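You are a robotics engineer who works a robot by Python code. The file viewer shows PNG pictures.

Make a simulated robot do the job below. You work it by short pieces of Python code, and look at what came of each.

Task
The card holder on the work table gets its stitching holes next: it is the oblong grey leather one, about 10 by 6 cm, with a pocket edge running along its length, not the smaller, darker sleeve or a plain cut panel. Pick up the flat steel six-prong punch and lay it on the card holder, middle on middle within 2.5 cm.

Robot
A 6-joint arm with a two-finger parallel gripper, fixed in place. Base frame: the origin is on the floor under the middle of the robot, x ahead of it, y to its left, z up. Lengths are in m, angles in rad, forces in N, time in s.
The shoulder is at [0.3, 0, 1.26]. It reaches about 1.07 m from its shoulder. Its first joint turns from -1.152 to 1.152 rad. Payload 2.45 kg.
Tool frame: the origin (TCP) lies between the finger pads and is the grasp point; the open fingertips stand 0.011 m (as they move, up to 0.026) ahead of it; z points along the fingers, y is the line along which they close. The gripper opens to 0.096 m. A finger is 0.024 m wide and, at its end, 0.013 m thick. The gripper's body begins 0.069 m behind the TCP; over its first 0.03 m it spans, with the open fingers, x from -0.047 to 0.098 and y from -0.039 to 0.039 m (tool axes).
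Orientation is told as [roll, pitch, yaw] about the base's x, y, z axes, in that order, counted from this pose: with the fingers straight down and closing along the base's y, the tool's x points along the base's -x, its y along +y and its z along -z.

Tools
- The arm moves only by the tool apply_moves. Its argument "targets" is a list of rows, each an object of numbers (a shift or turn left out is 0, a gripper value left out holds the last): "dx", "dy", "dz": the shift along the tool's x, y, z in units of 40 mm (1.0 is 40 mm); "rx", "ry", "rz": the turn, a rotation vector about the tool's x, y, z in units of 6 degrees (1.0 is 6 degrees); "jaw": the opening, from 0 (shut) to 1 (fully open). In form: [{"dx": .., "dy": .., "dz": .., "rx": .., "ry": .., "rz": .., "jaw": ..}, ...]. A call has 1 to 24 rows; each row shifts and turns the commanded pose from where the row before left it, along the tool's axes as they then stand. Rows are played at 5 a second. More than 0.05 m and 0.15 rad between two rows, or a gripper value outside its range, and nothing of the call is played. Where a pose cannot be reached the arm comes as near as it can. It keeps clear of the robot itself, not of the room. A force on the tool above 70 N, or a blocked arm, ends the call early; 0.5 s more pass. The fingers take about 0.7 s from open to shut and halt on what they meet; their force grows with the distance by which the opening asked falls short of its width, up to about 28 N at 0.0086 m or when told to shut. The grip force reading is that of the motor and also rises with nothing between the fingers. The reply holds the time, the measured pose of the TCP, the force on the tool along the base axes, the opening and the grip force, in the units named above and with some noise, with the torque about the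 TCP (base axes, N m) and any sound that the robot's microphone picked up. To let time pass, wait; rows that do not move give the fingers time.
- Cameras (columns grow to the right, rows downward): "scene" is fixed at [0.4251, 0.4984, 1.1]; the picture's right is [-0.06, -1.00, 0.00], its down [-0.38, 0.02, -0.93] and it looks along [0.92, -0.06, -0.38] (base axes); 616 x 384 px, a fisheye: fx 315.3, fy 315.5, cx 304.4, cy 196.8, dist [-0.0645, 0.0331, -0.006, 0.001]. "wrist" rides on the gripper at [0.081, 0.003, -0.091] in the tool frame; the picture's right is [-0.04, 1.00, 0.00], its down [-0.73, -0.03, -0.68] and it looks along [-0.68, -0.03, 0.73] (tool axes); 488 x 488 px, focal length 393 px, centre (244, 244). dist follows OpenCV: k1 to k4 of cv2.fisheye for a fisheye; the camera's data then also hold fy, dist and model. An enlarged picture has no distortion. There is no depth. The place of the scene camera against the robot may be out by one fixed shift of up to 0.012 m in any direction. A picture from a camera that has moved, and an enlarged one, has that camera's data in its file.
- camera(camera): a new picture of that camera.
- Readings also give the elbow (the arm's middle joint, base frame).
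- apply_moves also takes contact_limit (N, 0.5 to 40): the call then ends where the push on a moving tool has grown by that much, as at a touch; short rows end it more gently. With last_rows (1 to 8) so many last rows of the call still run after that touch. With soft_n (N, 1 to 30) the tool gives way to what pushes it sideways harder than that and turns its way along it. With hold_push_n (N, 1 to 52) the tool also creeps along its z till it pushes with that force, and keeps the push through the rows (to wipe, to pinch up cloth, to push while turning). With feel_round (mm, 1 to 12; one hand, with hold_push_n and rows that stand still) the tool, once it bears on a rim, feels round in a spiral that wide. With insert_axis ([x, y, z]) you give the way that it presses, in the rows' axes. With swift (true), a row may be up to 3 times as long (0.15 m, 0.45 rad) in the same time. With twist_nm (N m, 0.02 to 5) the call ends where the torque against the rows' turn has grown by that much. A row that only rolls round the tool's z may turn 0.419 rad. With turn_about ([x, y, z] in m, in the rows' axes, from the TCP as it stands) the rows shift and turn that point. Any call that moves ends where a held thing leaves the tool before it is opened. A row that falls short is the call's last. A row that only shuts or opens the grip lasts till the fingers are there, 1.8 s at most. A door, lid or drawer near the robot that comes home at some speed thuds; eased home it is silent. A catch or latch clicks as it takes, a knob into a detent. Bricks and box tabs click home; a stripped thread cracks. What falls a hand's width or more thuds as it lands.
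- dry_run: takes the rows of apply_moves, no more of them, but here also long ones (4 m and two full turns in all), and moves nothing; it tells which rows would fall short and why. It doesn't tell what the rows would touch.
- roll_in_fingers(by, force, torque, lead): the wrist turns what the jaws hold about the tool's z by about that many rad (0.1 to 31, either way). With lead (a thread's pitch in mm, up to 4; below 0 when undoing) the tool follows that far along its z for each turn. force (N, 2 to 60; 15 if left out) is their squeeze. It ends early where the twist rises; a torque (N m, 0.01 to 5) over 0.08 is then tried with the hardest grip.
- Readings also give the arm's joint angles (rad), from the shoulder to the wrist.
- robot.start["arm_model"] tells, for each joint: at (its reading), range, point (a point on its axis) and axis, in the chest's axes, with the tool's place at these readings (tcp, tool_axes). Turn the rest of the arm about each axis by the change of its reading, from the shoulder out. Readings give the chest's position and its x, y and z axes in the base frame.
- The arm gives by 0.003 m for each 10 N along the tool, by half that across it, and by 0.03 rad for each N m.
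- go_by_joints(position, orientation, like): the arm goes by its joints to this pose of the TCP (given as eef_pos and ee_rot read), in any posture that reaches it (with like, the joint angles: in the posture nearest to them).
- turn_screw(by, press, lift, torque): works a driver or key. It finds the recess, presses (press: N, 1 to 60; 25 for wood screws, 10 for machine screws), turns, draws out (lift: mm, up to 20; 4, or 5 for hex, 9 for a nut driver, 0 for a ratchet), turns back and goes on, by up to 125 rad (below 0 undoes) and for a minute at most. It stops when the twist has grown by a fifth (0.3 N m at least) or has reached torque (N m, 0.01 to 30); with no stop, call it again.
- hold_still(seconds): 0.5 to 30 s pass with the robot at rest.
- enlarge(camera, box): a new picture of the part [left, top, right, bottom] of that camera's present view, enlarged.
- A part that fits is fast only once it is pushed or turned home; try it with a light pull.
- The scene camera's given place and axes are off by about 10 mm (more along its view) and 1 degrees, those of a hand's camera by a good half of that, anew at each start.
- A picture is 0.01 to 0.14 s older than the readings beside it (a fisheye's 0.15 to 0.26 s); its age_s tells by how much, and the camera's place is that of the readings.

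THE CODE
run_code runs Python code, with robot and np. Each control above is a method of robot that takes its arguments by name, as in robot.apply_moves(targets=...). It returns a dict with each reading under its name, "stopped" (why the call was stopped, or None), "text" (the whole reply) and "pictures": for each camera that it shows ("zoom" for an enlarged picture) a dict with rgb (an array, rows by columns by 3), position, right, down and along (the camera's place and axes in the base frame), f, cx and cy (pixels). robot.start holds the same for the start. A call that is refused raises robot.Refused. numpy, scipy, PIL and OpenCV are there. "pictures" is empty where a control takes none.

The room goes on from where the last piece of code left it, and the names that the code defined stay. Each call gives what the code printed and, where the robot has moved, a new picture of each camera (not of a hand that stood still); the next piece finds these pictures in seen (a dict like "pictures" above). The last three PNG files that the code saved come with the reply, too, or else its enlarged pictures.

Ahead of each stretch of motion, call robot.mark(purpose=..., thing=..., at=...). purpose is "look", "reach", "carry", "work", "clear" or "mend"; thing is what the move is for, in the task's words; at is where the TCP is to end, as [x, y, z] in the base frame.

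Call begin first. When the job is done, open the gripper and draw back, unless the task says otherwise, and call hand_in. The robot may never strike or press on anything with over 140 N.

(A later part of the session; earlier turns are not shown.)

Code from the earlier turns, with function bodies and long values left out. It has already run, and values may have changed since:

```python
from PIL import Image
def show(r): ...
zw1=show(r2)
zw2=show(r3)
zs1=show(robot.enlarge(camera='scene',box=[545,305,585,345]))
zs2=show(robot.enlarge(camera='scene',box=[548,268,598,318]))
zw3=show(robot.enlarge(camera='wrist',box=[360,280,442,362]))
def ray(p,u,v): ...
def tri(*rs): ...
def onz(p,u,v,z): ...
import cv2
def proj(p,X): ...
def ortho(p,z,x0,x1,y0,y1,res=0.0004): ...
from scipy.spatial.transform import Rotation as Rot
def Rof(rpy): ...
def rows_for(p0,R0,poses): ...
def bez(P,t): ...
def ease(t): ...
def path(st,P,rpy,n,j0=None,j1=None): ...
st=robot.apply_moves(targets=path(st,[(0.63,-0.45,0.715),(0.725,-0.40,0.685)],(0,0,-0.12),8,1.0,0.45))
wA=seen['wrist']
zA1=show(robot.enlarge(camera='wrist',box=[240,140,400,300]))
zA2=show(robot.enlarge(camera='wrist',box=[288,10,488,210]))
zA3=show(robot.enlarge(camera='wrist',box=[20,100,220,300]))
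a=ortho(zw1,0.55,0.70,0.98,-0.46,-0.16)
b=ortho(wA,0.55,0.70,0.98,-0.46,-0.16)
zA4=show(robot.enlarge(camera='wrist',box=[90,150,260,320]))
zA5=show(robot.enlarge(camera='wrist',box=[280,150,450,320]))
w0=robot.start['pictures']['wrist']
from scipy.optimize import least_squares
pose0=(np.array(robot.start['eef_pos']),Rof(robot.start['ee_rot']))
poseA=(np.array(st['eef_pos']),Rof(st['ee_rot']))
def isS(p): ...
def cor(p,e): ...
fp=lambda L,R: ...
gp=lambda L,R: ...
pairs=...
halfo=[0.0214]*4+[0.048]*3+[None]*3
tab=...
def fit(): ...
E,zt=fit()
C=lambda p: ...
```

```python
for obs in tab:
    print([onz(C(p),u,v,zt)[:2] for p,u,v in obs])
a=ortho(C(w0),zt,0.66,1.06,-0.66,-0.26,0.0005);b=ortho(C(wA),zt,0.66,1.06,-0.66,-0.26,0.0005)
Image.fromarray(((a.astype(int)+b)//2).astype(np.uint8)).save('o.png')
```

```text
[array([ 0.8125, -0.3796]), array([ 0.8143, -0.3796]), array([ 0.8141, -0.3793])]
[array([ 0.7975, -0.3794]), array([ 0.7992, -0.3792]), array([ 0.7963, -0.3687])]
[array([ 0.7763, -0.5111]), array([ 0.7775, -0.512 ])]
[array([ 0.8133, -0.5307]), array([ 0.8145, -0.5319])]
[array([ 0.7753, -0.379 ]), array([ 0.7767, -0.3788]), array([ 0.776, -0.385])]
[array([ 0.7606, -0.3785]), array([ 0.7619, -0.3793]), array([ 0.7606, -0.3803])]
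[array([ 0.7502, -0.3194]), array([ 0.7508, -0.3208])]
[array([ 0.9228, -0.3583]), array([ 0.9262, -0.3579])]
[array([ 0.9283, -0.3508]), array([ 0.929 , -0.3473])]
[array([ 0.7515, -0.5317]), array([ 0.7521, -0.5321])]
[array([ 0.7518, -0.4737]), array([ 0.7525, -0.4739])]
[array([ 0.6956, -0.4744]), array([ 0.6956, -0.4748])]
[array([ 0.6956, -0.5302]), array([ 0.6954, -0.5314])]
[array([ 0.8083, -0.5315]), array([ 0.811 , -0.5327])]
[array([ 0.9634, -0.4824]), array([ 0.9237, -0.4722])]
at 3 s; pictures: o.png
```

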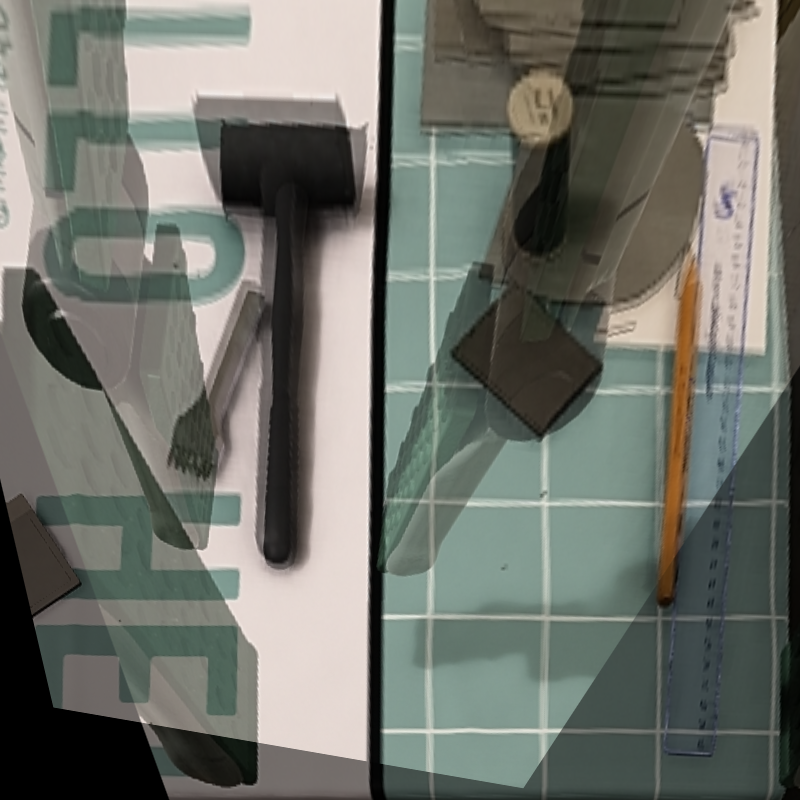

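```python
tab=tab[:-1]; tab[1]=tab[1][:2]; tab[4]=tab[4][:2]
E,zt=fit()
print('butt',*tri(ray(C(zA1),217,464),ray(C(zw3),121,429),ray(C(zs2),157,228)))
p1=tri(ray(C(zs2),322,362),ray(C(zw3),333,123))[0];p6=tri(ray(C(zs2),277,355),ray(C(zw3),427,146))[0]
bt=(onz(C(zA1),201,462,zt+.008)+onz(C(zw3),103,426,zt+.008))/2
pr=(p1+p6)/2; print(pr,bt,(pr+bt)/2,np.linalg.norm(bt-pr),np.arctan2(*(bt-pr)[1::-1]))
hc=np.array([onz(C(zs1),u,v,zt+.003) for u,v in [(174,176),(368,263),(360,399),(149,291)]]);print(hc,hc.mean(0))
print('mallet edge',[onz(C(zA1),u,v,zt+.011) for u,v in [(147,100),(152,200),(159,320),(163,380),(170,440)]])
```

```text
e [-0.0047  0.0023 -0.0013 -0.0016 -0.0176  0.0014  0.0037  0.0035  0.0045
 -0.0008  0.0109  0.0033] z 0.5534548049100781 sd [0.0004 0.0034 0.0036 0.0034 0.0026 0.0022 0.0099 0.0101 0.0091 0.0098
 0.0084 0.0106 0.005 ] rms 0.6575720966796611 2.213086368501083
[[ 0.0119  0.0216  0.0186]
 [-0.0123  0.0216  0.0186]
 [ 0.0116  0.0229 -0.0233]
 [-0.0113  0.0227 -0.0232]
 [ 0.0121  0.0485  0.0054]
 [-0.0122  0.0483  0.0055]
 [-0.0084  0.0484 -0.0383]
 [-0.0031  0.0424 -0.0111]
 [-0.0034  0.0336 -0.0204]
 [ 0.0134  0.0169 -0.0707]]
butt [ 0.9074 -0.3838  0.5603] [np.float64(0.0006007759918765505), np.float64(0.0004599922880523007), np.float64(0.00041596934307321277)]
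[ 0.8166 -0.3547  0.5581] [ 0.904  -0.3882  0.5615] [ 0.8603 -0.3714  0.5598] 0.09367900917162425 -0.36569037911940916
[[ 0.8128 -0.2696  0.5565]
 [ 0.7683 -0.3024  0.5565]
 [ 0.7179 -0.2258  0.5565]
 [ 0.7638 -0.195   0.5565]] [ 0.7657 -0.2482  0.5565]
mallet edge [array([ 0.7822, -0.3911,  0.5645]), array([ 0.8084, -0.3925,  0.5645]), array([ 0.8453, -0.3942,  0.5645]), array([ 0.8665, -0.3951,  0.5645]), array([ 0.89  , -0.3953,  0.5645])]
at 3 s; pictures: none, as the robot has not moved
```

```python
robot.mark(purpose='reach',thing='flat steel six-prong punch',at=[0.859,-0.370,0.576])
st=robot.apply_moves(targets=path(st,[(0.80,-0.378,0.675),(0.855,-0.369,0.655),(0.859,-0.3695,0.612)],(0,0,-0.366),9,0.45,0.19))
print(st['text'])
poseB=(np.array(st['eef_pos']),Rof(st['ee_rot']))
zB1=show(robot.enlarge(camera='wrist',box=[150,20,370,240]))
```

```text
time: 5.2
eef_pos: [0.8608, -0.3692, 0.6116]
ee_rot: [0.001, 0.003, -0.368]
force: [-0.6, 0.4, 0.3]
moment: [-0.01, 0.02, 0.01]
opening: 0.0175
finger_force: 0.0
joint angles: [0.585, 0.586, 0.0, 0.897, 0.002, -1.484, -0.215]
elbow: [0.533, -0.1535, 0.9125]
joints allow a turn about the tool's z of: [3.142, -2.793]
chest position: [0.3031, -0.0003, 1.2602]
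chest axes: [[1.0, 0.0, -0.0019], [0.0, 1.0, 0.0005], [0.0019, -0.0005, 1.0]]
{'position': array([ 0.7864, -0.3368,  0.7021]), 'right': array([0.3988, 0.9171, 0.0031]), 'down': array([ 0.6742, -0.2954,  0.6769]), 'along': array([ 0.6216, -0.2678, -0.7361]), 'f': 872.1, 'cx': 208.5, 'cy': 496.9, 'age_s': 0.031}
at 5 s; pictures: scene, wrist, 022_zoom.png
```

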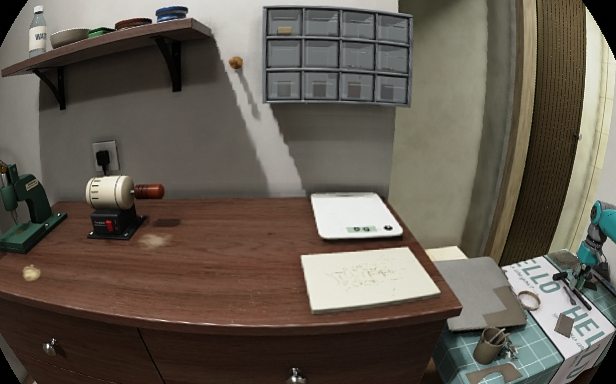

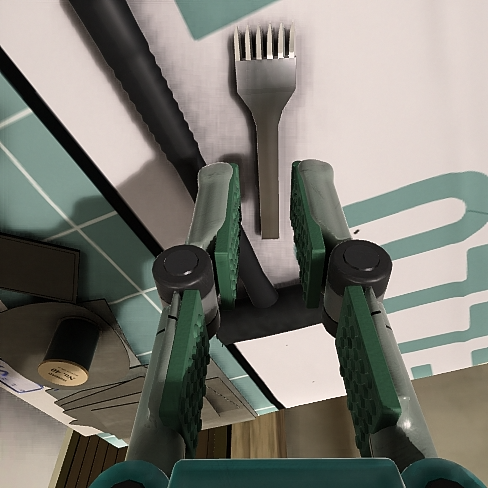

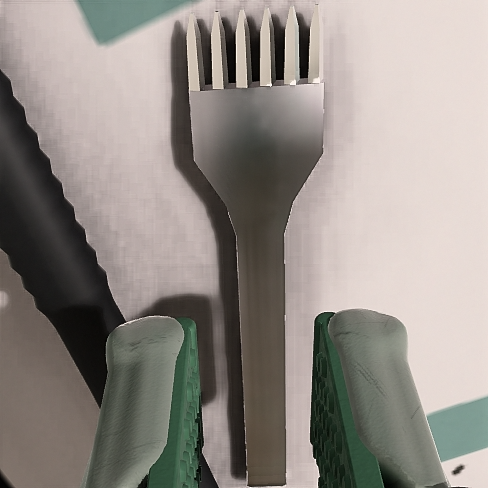

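```python
wB=seen['wrist']
tab[0].append((zB1,100,47)); tab[8].append((zB1,458,470))
E,zt=fit()
o,R=poseB
T=lambda X:R.T@(X-o)
b,eb=tri(ray(C(zA1),217,464),ray(C(zw3),121,429),ray(C(zs2),157,228),ray(C(zB1),286,486));print('butt',b,eb)
p1,e1=tri(ray(C(zs2),322,362),ray(C(zw3),333,123),ray(C(zB1),191,11));p6,e6=tri(ray(C(zs2),277,355),ray(C(zw3),427,146),ray(C(zB1),317,5));print(p1,e1,p6,e6)
print('shoulder',tri(ray(C(zw3),397,186),ray(C(zB1),323,83)))
for n,u,v in [('neckL',236,235),('neckR',285,233),('buttL',248,486),('buttR',286,486)]: print(n,T(onz(C(zB1),u,v,b[2])))
print('prongs',T((p1+p6)/2))
zB2=show(robot.enlarge(camera='wrist',box=[170,140,370,340]))
zB3=show(robot.enlarge(camera='scene',box=[555,255,610,310]))
im=np.ascontiguousarray(ortho(C(wA),zt+.011,0.79,0.93,-0.44,-0.32,0.0002)); im2=np.ascontiguousarray(ortho(C(wB),zt+.009,0.79,0.93,-0.44,-0.32,0.0002))
for I in (im,im2):
  for s in (-1,1):
    pts=[o+R@np.array([x,s*y,0.05]) for x,y in[(-.012,.00875),(.012,.00875),(.012,.022),(-.012,.022)]]
    cv2.polylines(I,[np.array([[(-0.32-p[1])/.0002,(0.93-p[0])/.0002] for p in pts]).astype(np.int32)],True,(255,0,0),1)
Image.fromarray(np.hstack([im,im2])).save('o.png');Image.fromarray(zB2['rgb']).save('b2.png');Image.fromarray(zB3['rgb']).save('b3.png')
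```

```text
e [-0.0051  0.0027 -0.0005 -0.0005 -0.0136  0.0031 -0.001   0.0019 -0.0037
 -0.005   0.0022 -0.0006] z 0.5520933463346108 sd [0.0003 0.0034 0.0036 0.003  0.0021 0.0021 0.0093 0.01   0.0081 0.0095
 0.008  0.0105 0.005 ] rms 0.8090441278677534 3.3046308437705325
[[ 0.0118  0.0215  0.0181]
 [-0.0122  0.0214  0.0181]
 [ 0.0114  0.0227 -0.0234]
 [-0.0112  0.0226 -0.0233]
 [ 0.0119  0.0482  0.0052]
 [-0.0122  0.0481  0.0052]
 [-0.009   0.0484 -0.038 ]
 [-0.0037  0.0423 -0.0108]
 [-0.0052  0.034  -0.0191]
 [ 0.0059  0.0186 -0.0681]]
butt [ 0.9114 -0.3817  0.558 ] [np.float64(0.001099058348257717), np.float64(0.0002007002285868179), np.float64(0.0006470821366903714), np.float64(0.001445153474288604)]
[ 0.8161 -0.3609  0.5567] [np.float64(0.0010512431340396614), np.float64(0.0010133634404572759), np.float64(0.0013223455480923898)] [ 0.8229 -0.3429  0.5565] [np.float64(0.0009590659881347745), np.float64(0.0005703871683611643), np.float64(0.0012931109229250895)]
shoulder (array([ 0.8353, -0.3449,  0.5553]), [np.float64(4.066989439783065e-05), np.float64(4.066989439785054e-05)])
neckL [ 0.0083 -0.0014  0.0537]
neckR [0.0082 0.0073 0.0537]
buttL [-0.0521 -0.0007  0.0535]
buttR [-0.0525  0.0079  0.0535]
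prongs [0.0446 0.0012 0.0551]
{'position': array([ 0.7864, -0.3368,  0.7021]), 'right': array([0.3988, 0.9171, 0.0031]), 'down': array([ 0.6742, -0.2954,  0.6769]), 'along': array([ 0.6216, -0.2678, -0.7361]), 'f': 959.3, 'cx': 180.6, 'cy': 253.8, 'age_s': 0.031}
{'position': array([0.4251, 0.4984, 1.1   ]), 'right': array([-0.0634, -0.998 ,  0.    ]), 'down': array([-0.3754,  0.0239, -0.9265]), 'along': array([ 0.9247, -0.0588, -0.3762]), 'f': 964.2, 'cx': -1052.1, 'cy': -122.9, 'age_s': 0.212}
at 5 s; pictures: o.png, b2.png, b3.png
```

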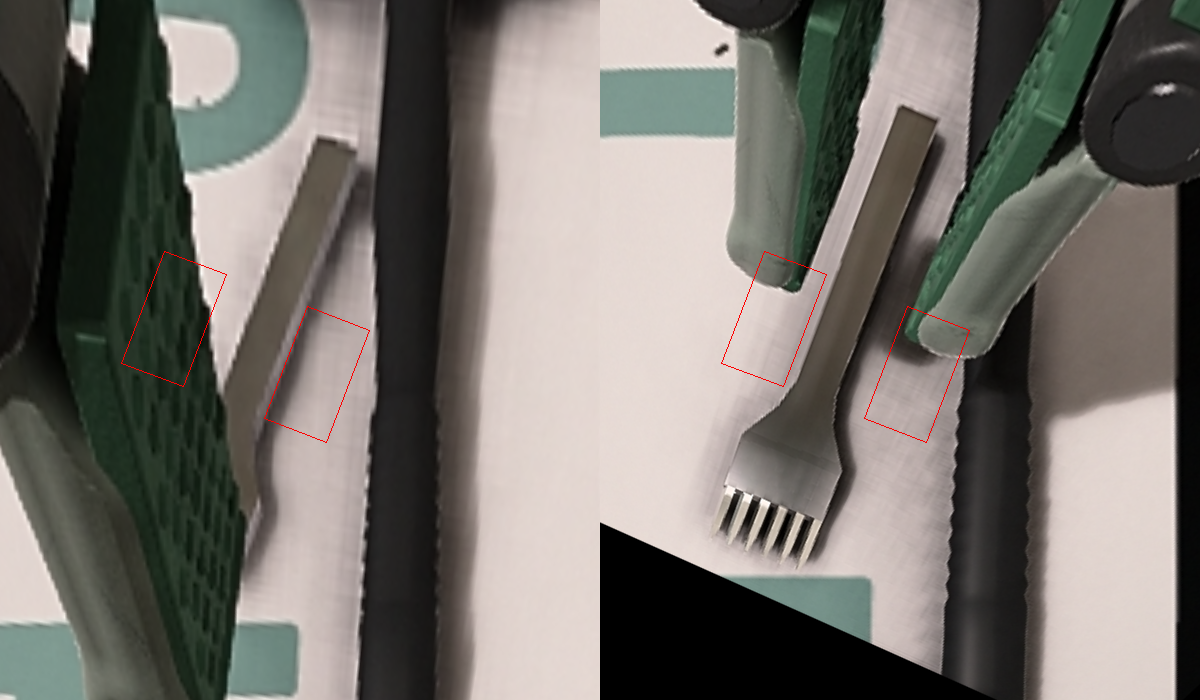

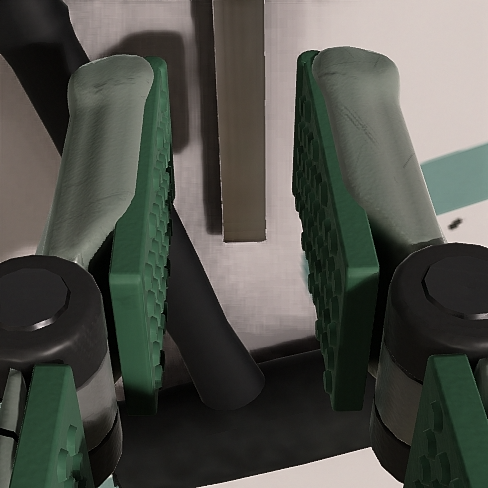

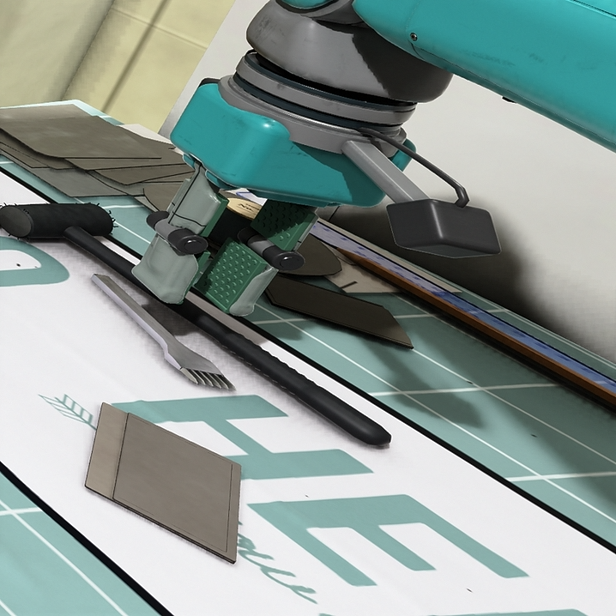

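```python
for u,v in [(166,60),(298,53)]:
    oo,d=ray(C(zB2),u,v);oo=T(oo);d=R.T@d;print('tip',oo+d*(0.012-oo[0])/d[0])
g=o+R@np.array([0.001,0.003,0]);yaw=-0.364
robot.mark(purpose='reach',thing='flat steel six-prong punch',at=[float(g[0]),float(g[1]),0.5755])
zs=[0.606,0.601,0.596,0.591,0.587,0.584,0.5815,0.5795,0.578,0.5767,0.5755]
poses=[]
for i,z in enumerate(zs):
    t=min(1,(i+1)/3);q=o*(1-t)+g*t;poses.append(((q[0],q[1],z),(0,0,yaw),None))
st=robot.apply_moves(targets=rows_for(o,R,poses),contact_limit=4)
print(st['text'])
zC1=show(robot.enlarge(camera='wrist',box=[170,90,370,290]))
zC2=show(robot.enlarge(camera='scene',box=[558,280,586,308]))
```

```text
tip [ 0.012  -0.0079  0.0193]
tip [0.012  0.0097 0.0196]
time: 7.7
eef_pos: [0.8598, -0.3661, 0.5761]
ee_rot: [-0.009, 0.002, -0.361]
force: [0.9, 0.2, 0.0]
moment: [0.0, 0.0, -0.03]
opening: 0.0175
finger_force: 0.0
joint angles: [0.578, 0.609, 0.0, 0.763, -0.007, -1.372, -0.216]
elbow: [0.5416, -0.1569, 0.92]
joints allow a turn about the tool's z of: [3.142, -2.793]
chest position: [0.3031, -0.0003, 1.2602]
chest axes: [[1.0, 0.0, -0.0019], [0.0, 1.0, 0.0005], [0.0019, -0.0005, 1.0]]
{'position': array([ 0.7849, -0.3344,  0.6695]), 'right': array([ 0.3902,  0.9207, -0.0061]), 'down': array([ 0.678 , -0.2828,  0.6785]), 'along': array([ 0.623 , -0.2689, -0.7346]), 'f': 959.3, 'cx': 180.6, 'cy': 375.8, 'age_s': 0.036}
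{'position': array([0.4251, 0.4984, 1.1   ]), 'right': array([-0.0634, -0.998 ,  0.    ]), 'down': array([-0.3754,  0.0239, -0.9265]), 'along': array([ 0.9247, -0.0588, -0.3762]), 'f': 2054.8, 'cx': -2336.6, 'cy': -657.5, 'age_s': 0.183}
at 8 s; pictures: scene, wrist, 027_zoom.png, 028_zoom.png
```

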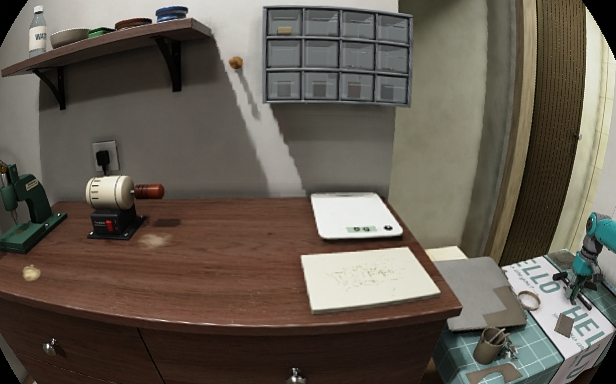

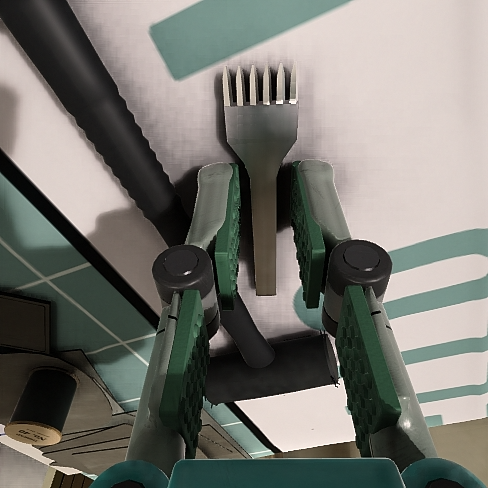

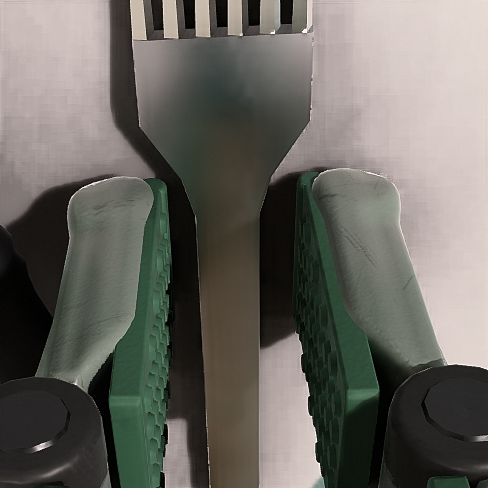

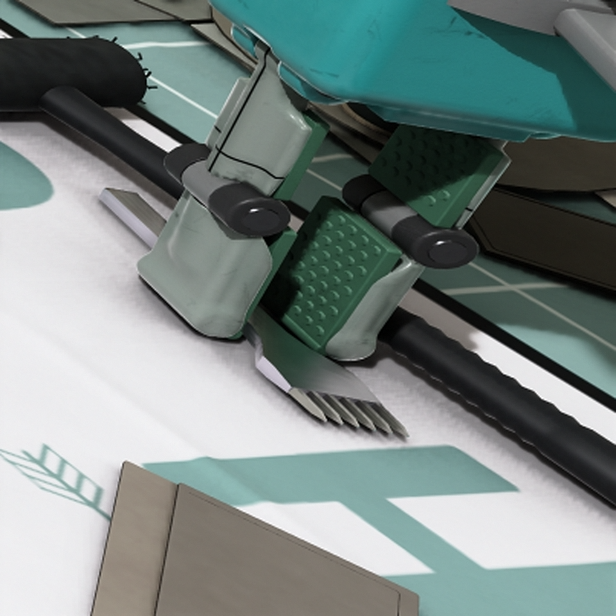

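```python
wC=seen['wrist'];o,R=np.array(st['eef_pos']),Rof(st['ee_rot'])
print('shoulderR',T(tri(ray(C(zC1),313,32),ray(C(zB1),323,83),ray(C(zw3),397,186))[0]))
print('shoulderL',T(tri(ray(C(zC1),133,40),ray(C(zB1),190,91))[0]))
print('butt',T(tri(ray(C(wC),276,295),ray(C(zB1),286,486))[0]))
print('H1',T(tri(ray(C(wC),175,81),ray(C(zB1),100,47))[0]))
print('table by fit',o[2]-zt)
# scene + wrist at the same instant
print('pad tip corner',T(tri(ray(C(zC1),165,181),ray(C(zC2),320,352))[0]))
print('prong1',T(tri(ray(C(wC),225,68),ray(C(zC2),409,438))[0]))
print('shoulderL',T(tri(ray(C(zC1),133,40),ray(C(zC2),381,403))[0]))
print('shoulderR',T(tri(ray(C(zC1),313,32),ray(C(zC2),295,388))[0]))
print('H1',T(tri(ray(C(wC),175,81),ray(C(zC2),476,445))[0]))
print('neck',T(onz(C(zC1),196,216,zt+.006)),T(onz(C(zC1),261,214,zt+.006)))
```

```text
shoulderR [0.0303 0.0109 0.0204]
shoulderL [ 0.0344 -0.0104  0.0094]
butt [-0.0468  0.004   0.0097]
H1 [ 0.041  -0.0232  0.0111]
table by fit 0.02400665366538912
pad tip corner [ 0.0119 -0.0094  0.0179]
prong1 [ 0.0417 -0.0113  0.0205]
shoulderL [ 0.031  -0.0119  0.0185]
shoulderR [0.0318 0.0096 0.0177]
H1 [ 0.0399 -0.0265  0.0193]
neck [ 0.0052 -0.0051  0.0181] [0.0052 0.004  0.018 ]
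at 8 s; pictures: none, as the robot has not moved
```

```python
robot.mark(purpose='reach',thing='flat steel six-prong punch',at=[0.860,-0.366,0.5722])
st=robot.apply_moves(targets=[dict(dz=d/40) for d in (1.2,1.0,0.8,0.7)],contact_limit=3)
print(st['text'])
zD1=show(robot.enlarge(camera='wrist',box=[170,90,370,290]))
zD2=show(robot.enlarge(camera='scene',box=[558,280,586,308]))
```

```text
time: 8.7
eef_pos: [0.8592, -0.3672, 0.5761]
ee_rot: [-0.004, 0.001, -0.36]
force: [0.2, 0.4, 0.9]
moment: [0.03, -0.05, 0.01]
opening: 0.0175
finger_force: 0.3
joint angles: [0.579, 0.611, 0.0, 0.759, -0.005, -1.368, -0.218]
elbow: [0.5416, -0.1569, 0.92]
joints allow a turn about the tool's z of: [3.142, -2.793]
chest position: [0.3031, -0.0003, 1.2602]
chest axes: [[1.0, 0.0, -0.0019], [0.0, 1.0, 0.0005], [0.0019, -0.0005, 1.0]]
stopped in row 2: the force on the tool changed by as much as was asked; the commanded pose now lies on the row's line, as far along as the tool got
{'position': array([ 0.7841, -0.3348,  0.6667]), 'right': array([ 0.3876,  0.9218, -0.0047]), 'down': array([ 0.6782, -0.2817,  0.6787]), 'along': array([ 0.6243, -0.2662, -0.7344]), 'f': 959.3, 'cx': 180.6, 'cy': 375.8, 'age_s': 0.026}
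{'position': array([0.4251, 0.4984, 1.1   ]), 'right': array([-0.0634, -0.998 ,  0.    ]), 'down': array([-0.3754,  0.0239, -0.9265]), 'along': array([ 0.9247, -0.0588, -0.3762]), 'f': 2054.8, 'cx': -2336.6, 'cy': -657.5, 'age_s': 0.207}
at 9 s; pictures: scene, wrist, 031_zoom.png, 032_zoom.png
```

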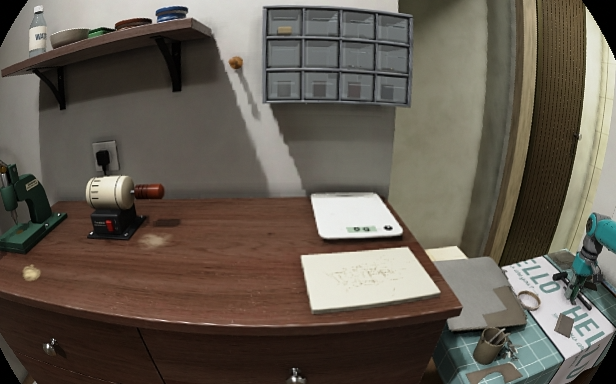

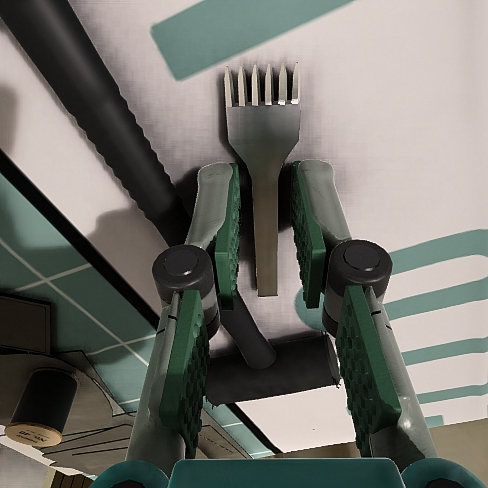

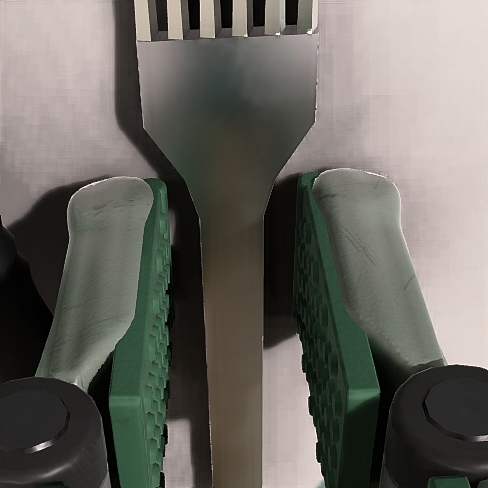

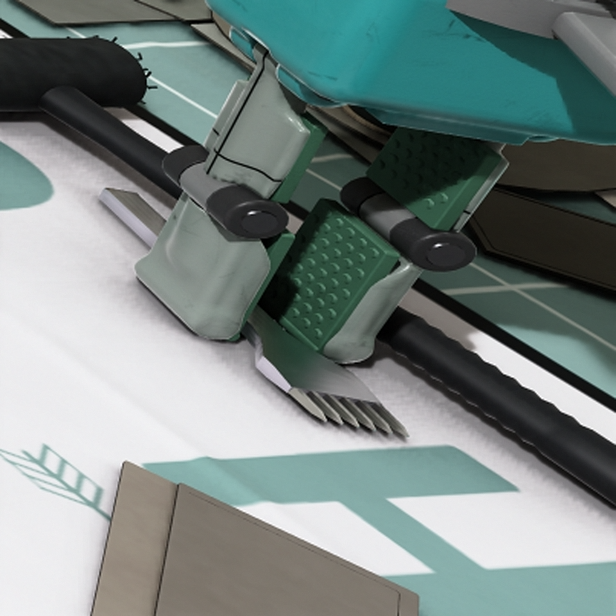

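```python
robot.mark(purpose='reach',thing='flat steel six-prong punch',at=[0.8595,-0.3667,0.576])
st=robot.apply_moves(targets=[dict(dz=-0.4/40,jaw=0.0),dict(jaw=0.0),dict(jaw=0.0)])
print(st['text'])
zE1=show(robot.enlarge(camera='wrist',box=[170,90,370,290]))
zE2=show(robot.enlarge(camera='scene',box=[558,280,586,308]))
```

```text
time: 9.8
eef_pos: [0.8593, -0.3671, 0.5765]
ee_rot: [-0.004, 0.003, -0.36]
force: [0.3, -0.2, 0.2]
mean force: [0.19, -0.26, 0.09]
moment: [0.02, 0.01, 0.0]
opening: 0.0086
finger_force: 28.3
joint angles: [0.578, 0.613, 0.0, 0.759, -0.005, -1.37, -0.218]
elbow: [0.5416, -0.1569, 0.92]
joints allow a turn about the tool's z of: [3.142, -2.793]
chest position: [0.3031, -0.0003, 1.2602]
chest axes: [[1.0, 0.0, -0.0019], [0.0, 1.0, 0.0005], [0.0019, -0.0005, 1.0]]
{'position': array([ 0.7843, -0.3347,  0.6672]), 'right': array([ 0.3876,  0.9218, -0.0046]), 'down': array([ 0.679 , -0.282 ,  0.6778]), 'along': array([ 0.6235, -0.2658, -0.7352]), 'f': 959.3, 'cx': 180.6, 'cy': 375.8, 'age_s': 0.055}
{'position': array([0.4251, 0.4984, 1.1   ]), 'right': array([-0.0634, -0.998 ,  0.    ]), 'down': array([-0.3754,  0.0239, -0.9265]), 'along': array([ 0.9247, -0.0588, -0.3762]), 'f': 2054.8, 'cx': -2336.6, 'cy': -657.5, 'age_s': 0.202}
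at 10 s; pictures: scene, wrist, 035_zoom.png, 036_zoom.png
```

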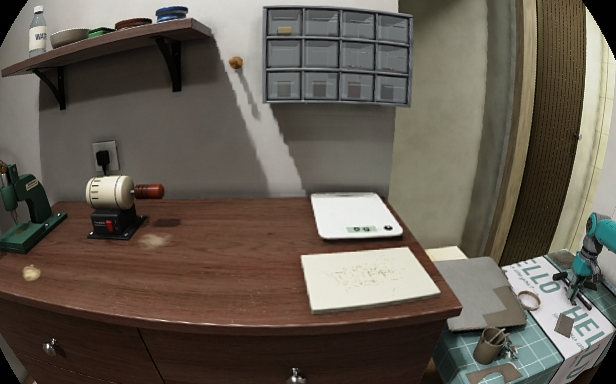

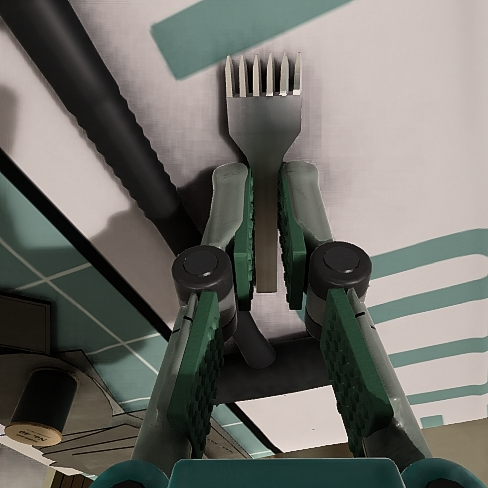

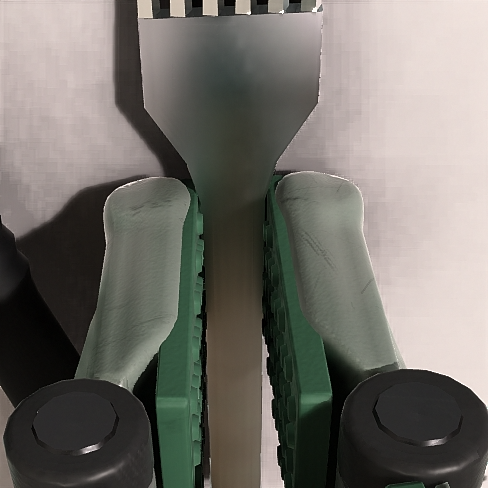

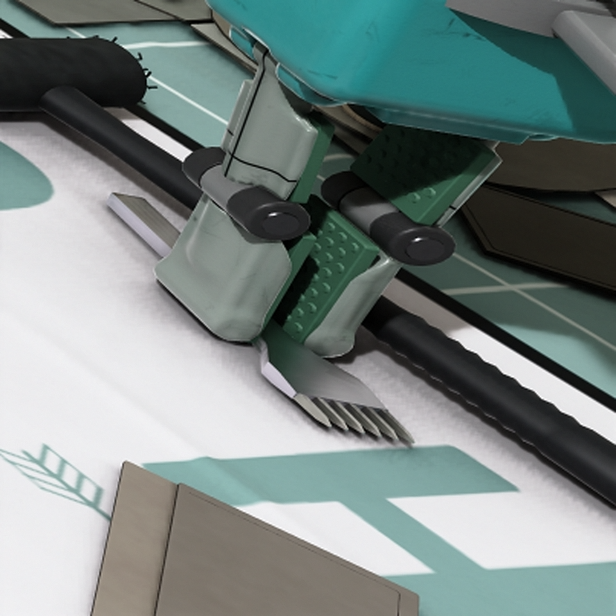

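```python
wE=seen['wrist']
hc=np.array([onz(C(zs1),u,v,zt+.003) for u,v in [(174,176),(368,263),(360,399),(149,291)]]);h=hc.mean(0)
ax=(hc[0]-hc[3])+(hc[1]-hc[2]);hy=np.arctan2(ax[1],ax[0]);print(hc,h,hy)
o=np.array(st['eef_pos'])
robot.mark(purpose='carry',thing='flat steel six-prong punch',at=[float(h[0]),float(h[1]),0.580])
st=robot.apply_moves(targets=path(st,[(o[0],o[1],0.64),(h[0]+0.01,h[1]-0.012,0.65),(h[0],h[1],0.602)],(0,0,hy),14))
print(st['text'])
zF1=show(robot.enlarge(camera='wrist',box=[110,10,410,310]))
zF2=show(robot.enlarge(camera='scene',box=[545,305,585,345]))
```

```text
[[ 0.8141 -0.2669  0.5551]
 [ 0.7697 -0.3006  0.5551]
 [ 0.7184 -0.2242  0.5551]
 [ 0.7642 -0.1924  0.5551]] [ 0.7666 -0.246   0.5551] -0.979803882105286
time: 12.9
eef_pos: [0.767, -0.2449, 0.6015]
ee_rot: [0.0, -0.002, -0.978]
force: [0.3, -0.6, -0.1]
moment: [0.01, -0.02, 0.02]
opening: 0.0086
finger_force: 27.7
joint angles: [0.483, 0.201, 0.0, 1.456, 0.0, -1.655, 0.492]
elbow: [0.415, -0.062, 0.8334]
joints allow a turn about the tool's z of: [2.443, -3.491]
chest position: [0.3029, -0.0, 1.2602]
chest axes: [[1.0, 0.0, -0.0018], [0.0, 1.0, 0.0002], [0.0018, -0.0002, 1.0]]
{'position': array([ 0.7235, -0.176 ,  0.6916]), 'right': array([ 0.8506,  0.5259, -0.0012]), 'down': array([ 0.3871, -0.6245,  0.6784]), 'along': array([ 0.356 , -0.5775, -0.7347]), 'f': 639.5, 'cx': 218.0, 'cy': 380.6, 'age_s': 0.038}
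{'position': array([0.4251, 0.4984, 1.1   ]), 'right': array([-0.0634, -0.998 ,  0.    ]), 'down': array([-0.3754,  0.0239, -0.9265]), 'along': array([ 0.9247, -0.0588, -0.3762]), 'f': 1347.8, 'cx': -1440.0, 'cy': -558.4, 'age_s': 0.185}
at 13 s; pictures: scene, wrist, 039_zoom.png, 040_zoom.png
```

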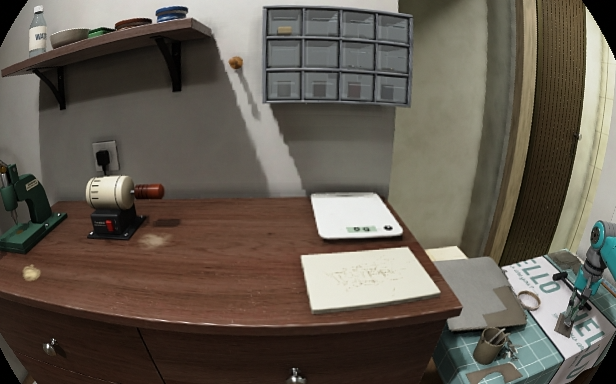

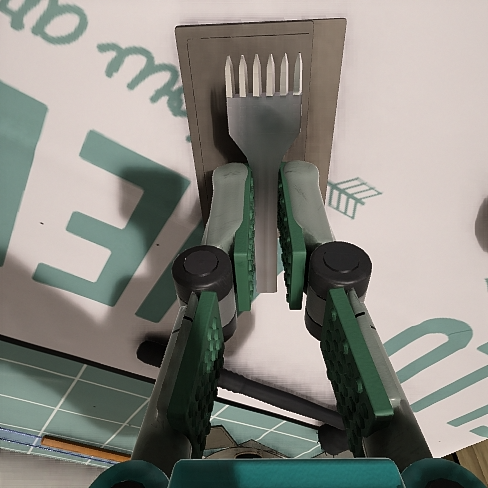

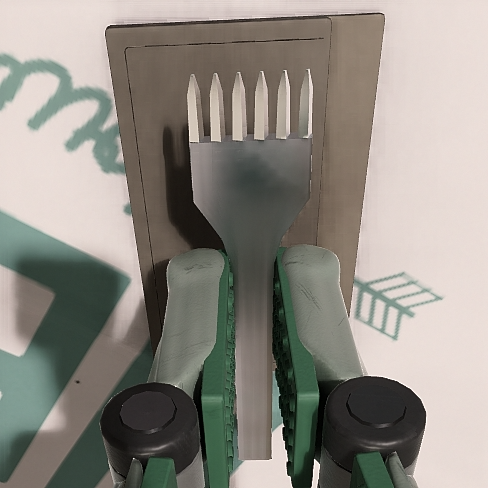

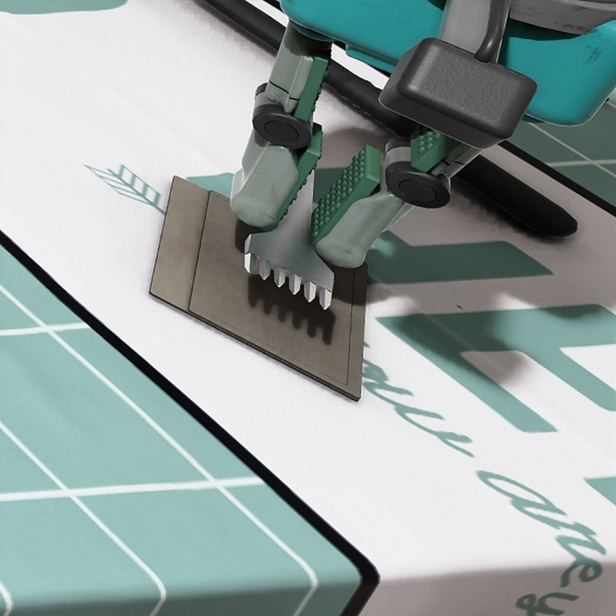

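```python
wF=seen['wrist'];o,R=np.array(st['eef_pos']),Rof(st['ee_rot'])
a=T(onz(C(zF1),106,28,zt+.003));b=T(onz(C(zF1),385,14,zt+.003));print(a,b)
hm=(a+b)/2-[0.0458,0,0]
pt=T(onz(C(wF),263,54,o[2]-0.0205));pb=T(onz(C(wF),266,292,o[2]-0.0185));pm=(pt+pb)/2
print('holder mid',hm,'punch',pt,pb,pm)
d=hm-pm;d[2]=0;print(d)
assert np.linalg.norm(d)<0.008
g=o+R@d
robot.mark(purpose='carry',thing='flat steel six-prong punch',at=[float(g[0]),float(g[1]),0.579])
zs=[0.597,0.5925,0.5885,0.5855,0.5835,0.582,0.5808,0.5797,0.5787,0.5777,0.5767]
poses=[]
for i,z in enumerate(zs):
    t=min(1,(i+1)/3);q=o*(1-t)+g*t;poses.append(((q[0],q[1],z),st['ee_rot'],None))
st=robot.apply_moves(targets=rows_for(o,R,poses),contact_limit=3)
print(st['text'])
zG2=show(robot.enlarge(camera='scene',box=[545,305,585,345]))
```

```text
[ 0.047  -0.0277  0.0463] [0.0468 0.0265 0.0463]
holder mid [ 0.0011 -0.0006  0.0463] punch [ 0.0455 -0.0004  0.0204] [-0.0508 -0.0009  0.0186] [-0.0027 -0.0007  0.0195]
[0.0038 0.     0.    ]
time: 15.9
eef_pos: [0.7649, -0.2423, 0.5791]
ee_rot: [0.0, -0.002, -0.976]
force: [-0.3, 0.6, 0.8]
moment: [-0.02, 0.02, -0.01]
opening: 0.0086
finger_force: 28.2
joint angles: [0.48, 0.197, 0.0, 1.403, 0.0, -1.597, 0.496]
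elbow: [0.4146, -0.055, 0.8296]
joints allow a turn about the tool's z of: [2.443, -3.491]
chest position: [0.3029, -0.0, 1.2602]
chest axes: [[1.0, 0.0, -0.0018], [0.0, 1.0, 0.0002], [0.0018, -0.0002, 1.0]]
stopped in row 11: the force on the tool changed by as much as was asked; the commanded pose now lies on the row's line, as far along as the tool got
{'position': array([0.4251, 0.4984, 1.1   ]), 'right': array([-0.0634, -0.998 ,  0.    ]), 'down': array([-0.3754,  0.0239, -0.9265]), 'along': array([ 0.9247, -0.0588, -0.3762]), 'f': 1347.8, 'cx': -1440.0, 'cy': -558.4, 'age_s': 0.192}
at 16 s; pictures: scene, wrist, 043_zoom.png
```

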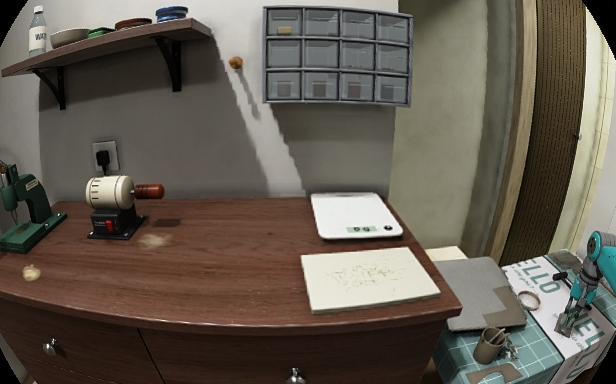

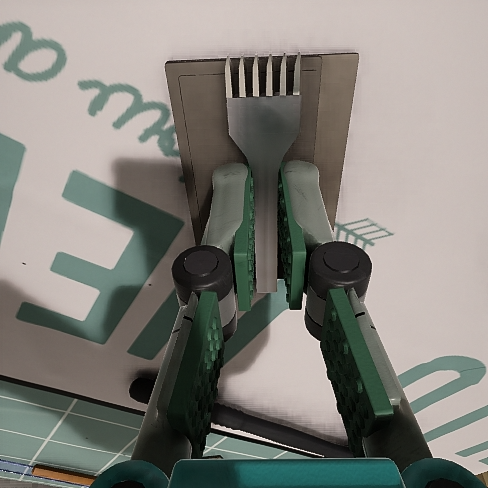

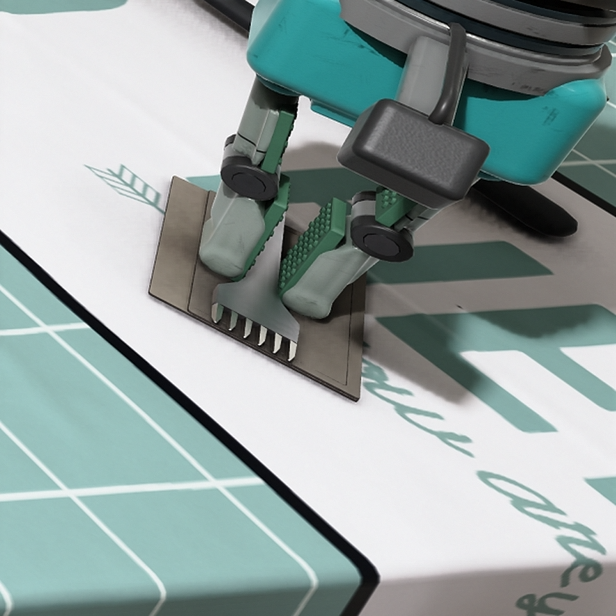

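```python
robot.mark(purpose='clear',thing='flat steel six-prong punch',at=[0.765,-0.242,0.69])
rows=[dict(dz=-0.3/40,jaw=0.28),dict(jaw=0.28),dict(dz=-0.5/40,jaw=0.28),dict(dz=-6/40,jaw=0.35),dict(dz=-16/40,jaw=0.5),dict(dz=-26/40,jaw=0.7),dict(dz=-28/40,jaw=0.9),dict(dz=-22/40,jaw=1.0),dict(dz=-12/40,jaw=1.0)]
st=robot.apply_moves(targets=rows)
print(st['text'])
zH1=show(robot.enlarge(camera='scene',box=[545,305,585,345]))
zH2=show(robot.enlarge(camera='scene',box=[420,230,616,384]))
```

```text
time: 18.7
eef_pos: [0.764, -0.2404, 0.6897]
ee_rot: [0.005, -0.006, -0.983]
force: [0.2, -0.2, 0.7]
moment: [0.02, 0.02, -0.01]
opening: 0.0956
finger_force: 0.0
joint angles: [0.48, 0.206, 0.0, 1.672, 0.002, -1.869, 0.503]
elbow: [0.4162, -0.0601, 0.8355]
joints allow a turn about the tool's z of: [2.443, -3.491]
chest position: [0.3029, -0.0, 1.2602]
chest axes: [[1.0, 0.0, -0.0018], [0.0, 1.0, 0.0002], [0.0018, -0.0002, 1.0]]
{'position': array([0.4251, 0.4984, 1.1   ]), 'right': array([-0.0634, -0.998 ,  0.    ]), 'down': array([-0.3754,  0.0239, -0.9265]), 'along': array([ 0.9247, -0.0588, -0.3762]), 'f': 1347.8, 'cx': -1440.0, 'cy': -558.4, 'age_s': 0.198}
{'position': array([0.4251, 0.4984, 1.1   ]), 'right': array([-0.0634, -0.998 ,  0.    ]), 'down': array([-0.3754,  0.0239, -0.9265]), 'along': array([ 0.9247, -0.0588, -0.3762]), 'f': 303.1, 'cx': -34.0, 'cy': -34.0, 'age_s': 0.198}
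at 19 s; pictures: scene, wrist, 046_zoom.png, 047_zoom.png
```

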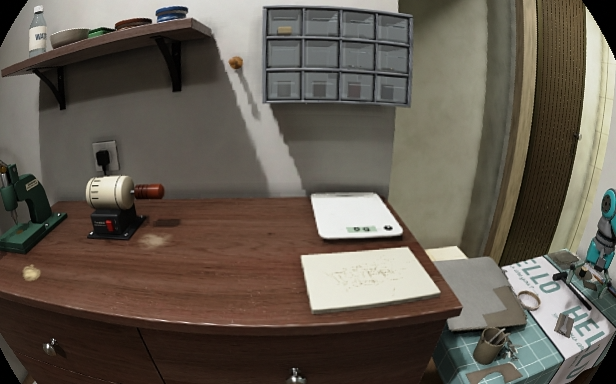

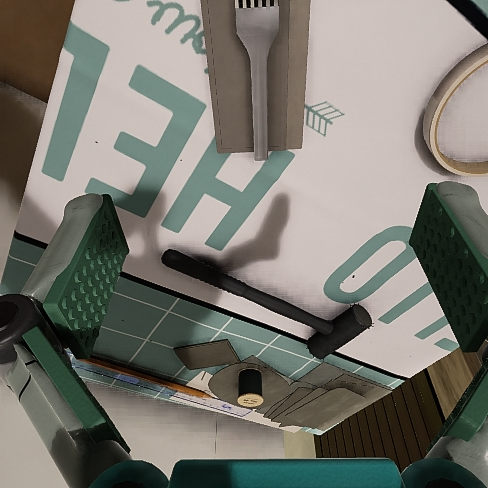

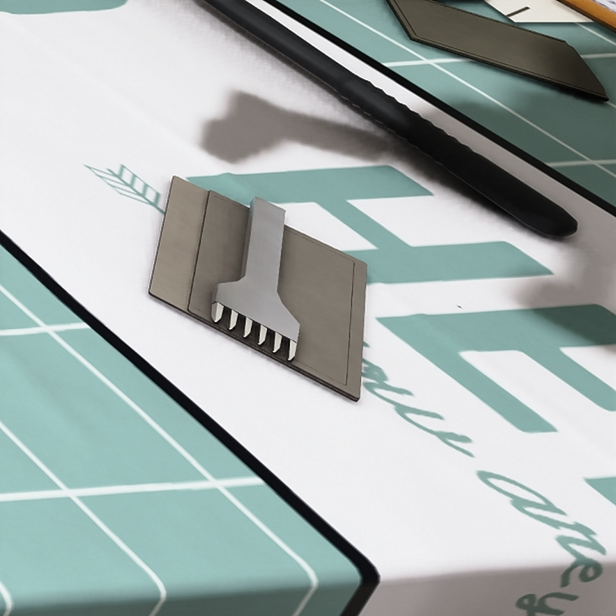

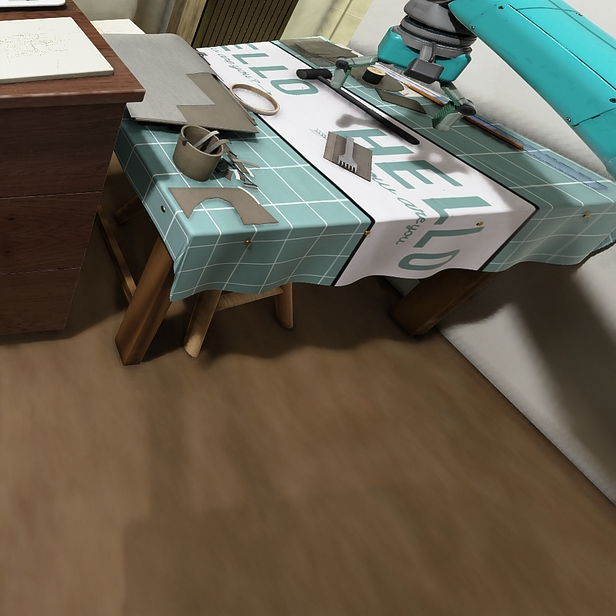

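```python
hh=np.array([onz(C(zH1),u,v,zt+.003) for u,v in [(173,176),(367,263),(359,399),(148,291)]]).mean(0)
pp=(onz(C(zH1),270,203,zt+.009)+onz(C(zH1),252,341,zt+.006))/2
print(hh,pp,np.linalg.norm((hh-pp)[:2]))
```

```text
[ 0.7666 -0.2456  0.5551] [ 0.7674 -0.2455  0.5596] 0.00074919293796026
at 19 s; pictures: none, as the robot has not moved
```

Request:
hand_in()

```text
Handed in.
```

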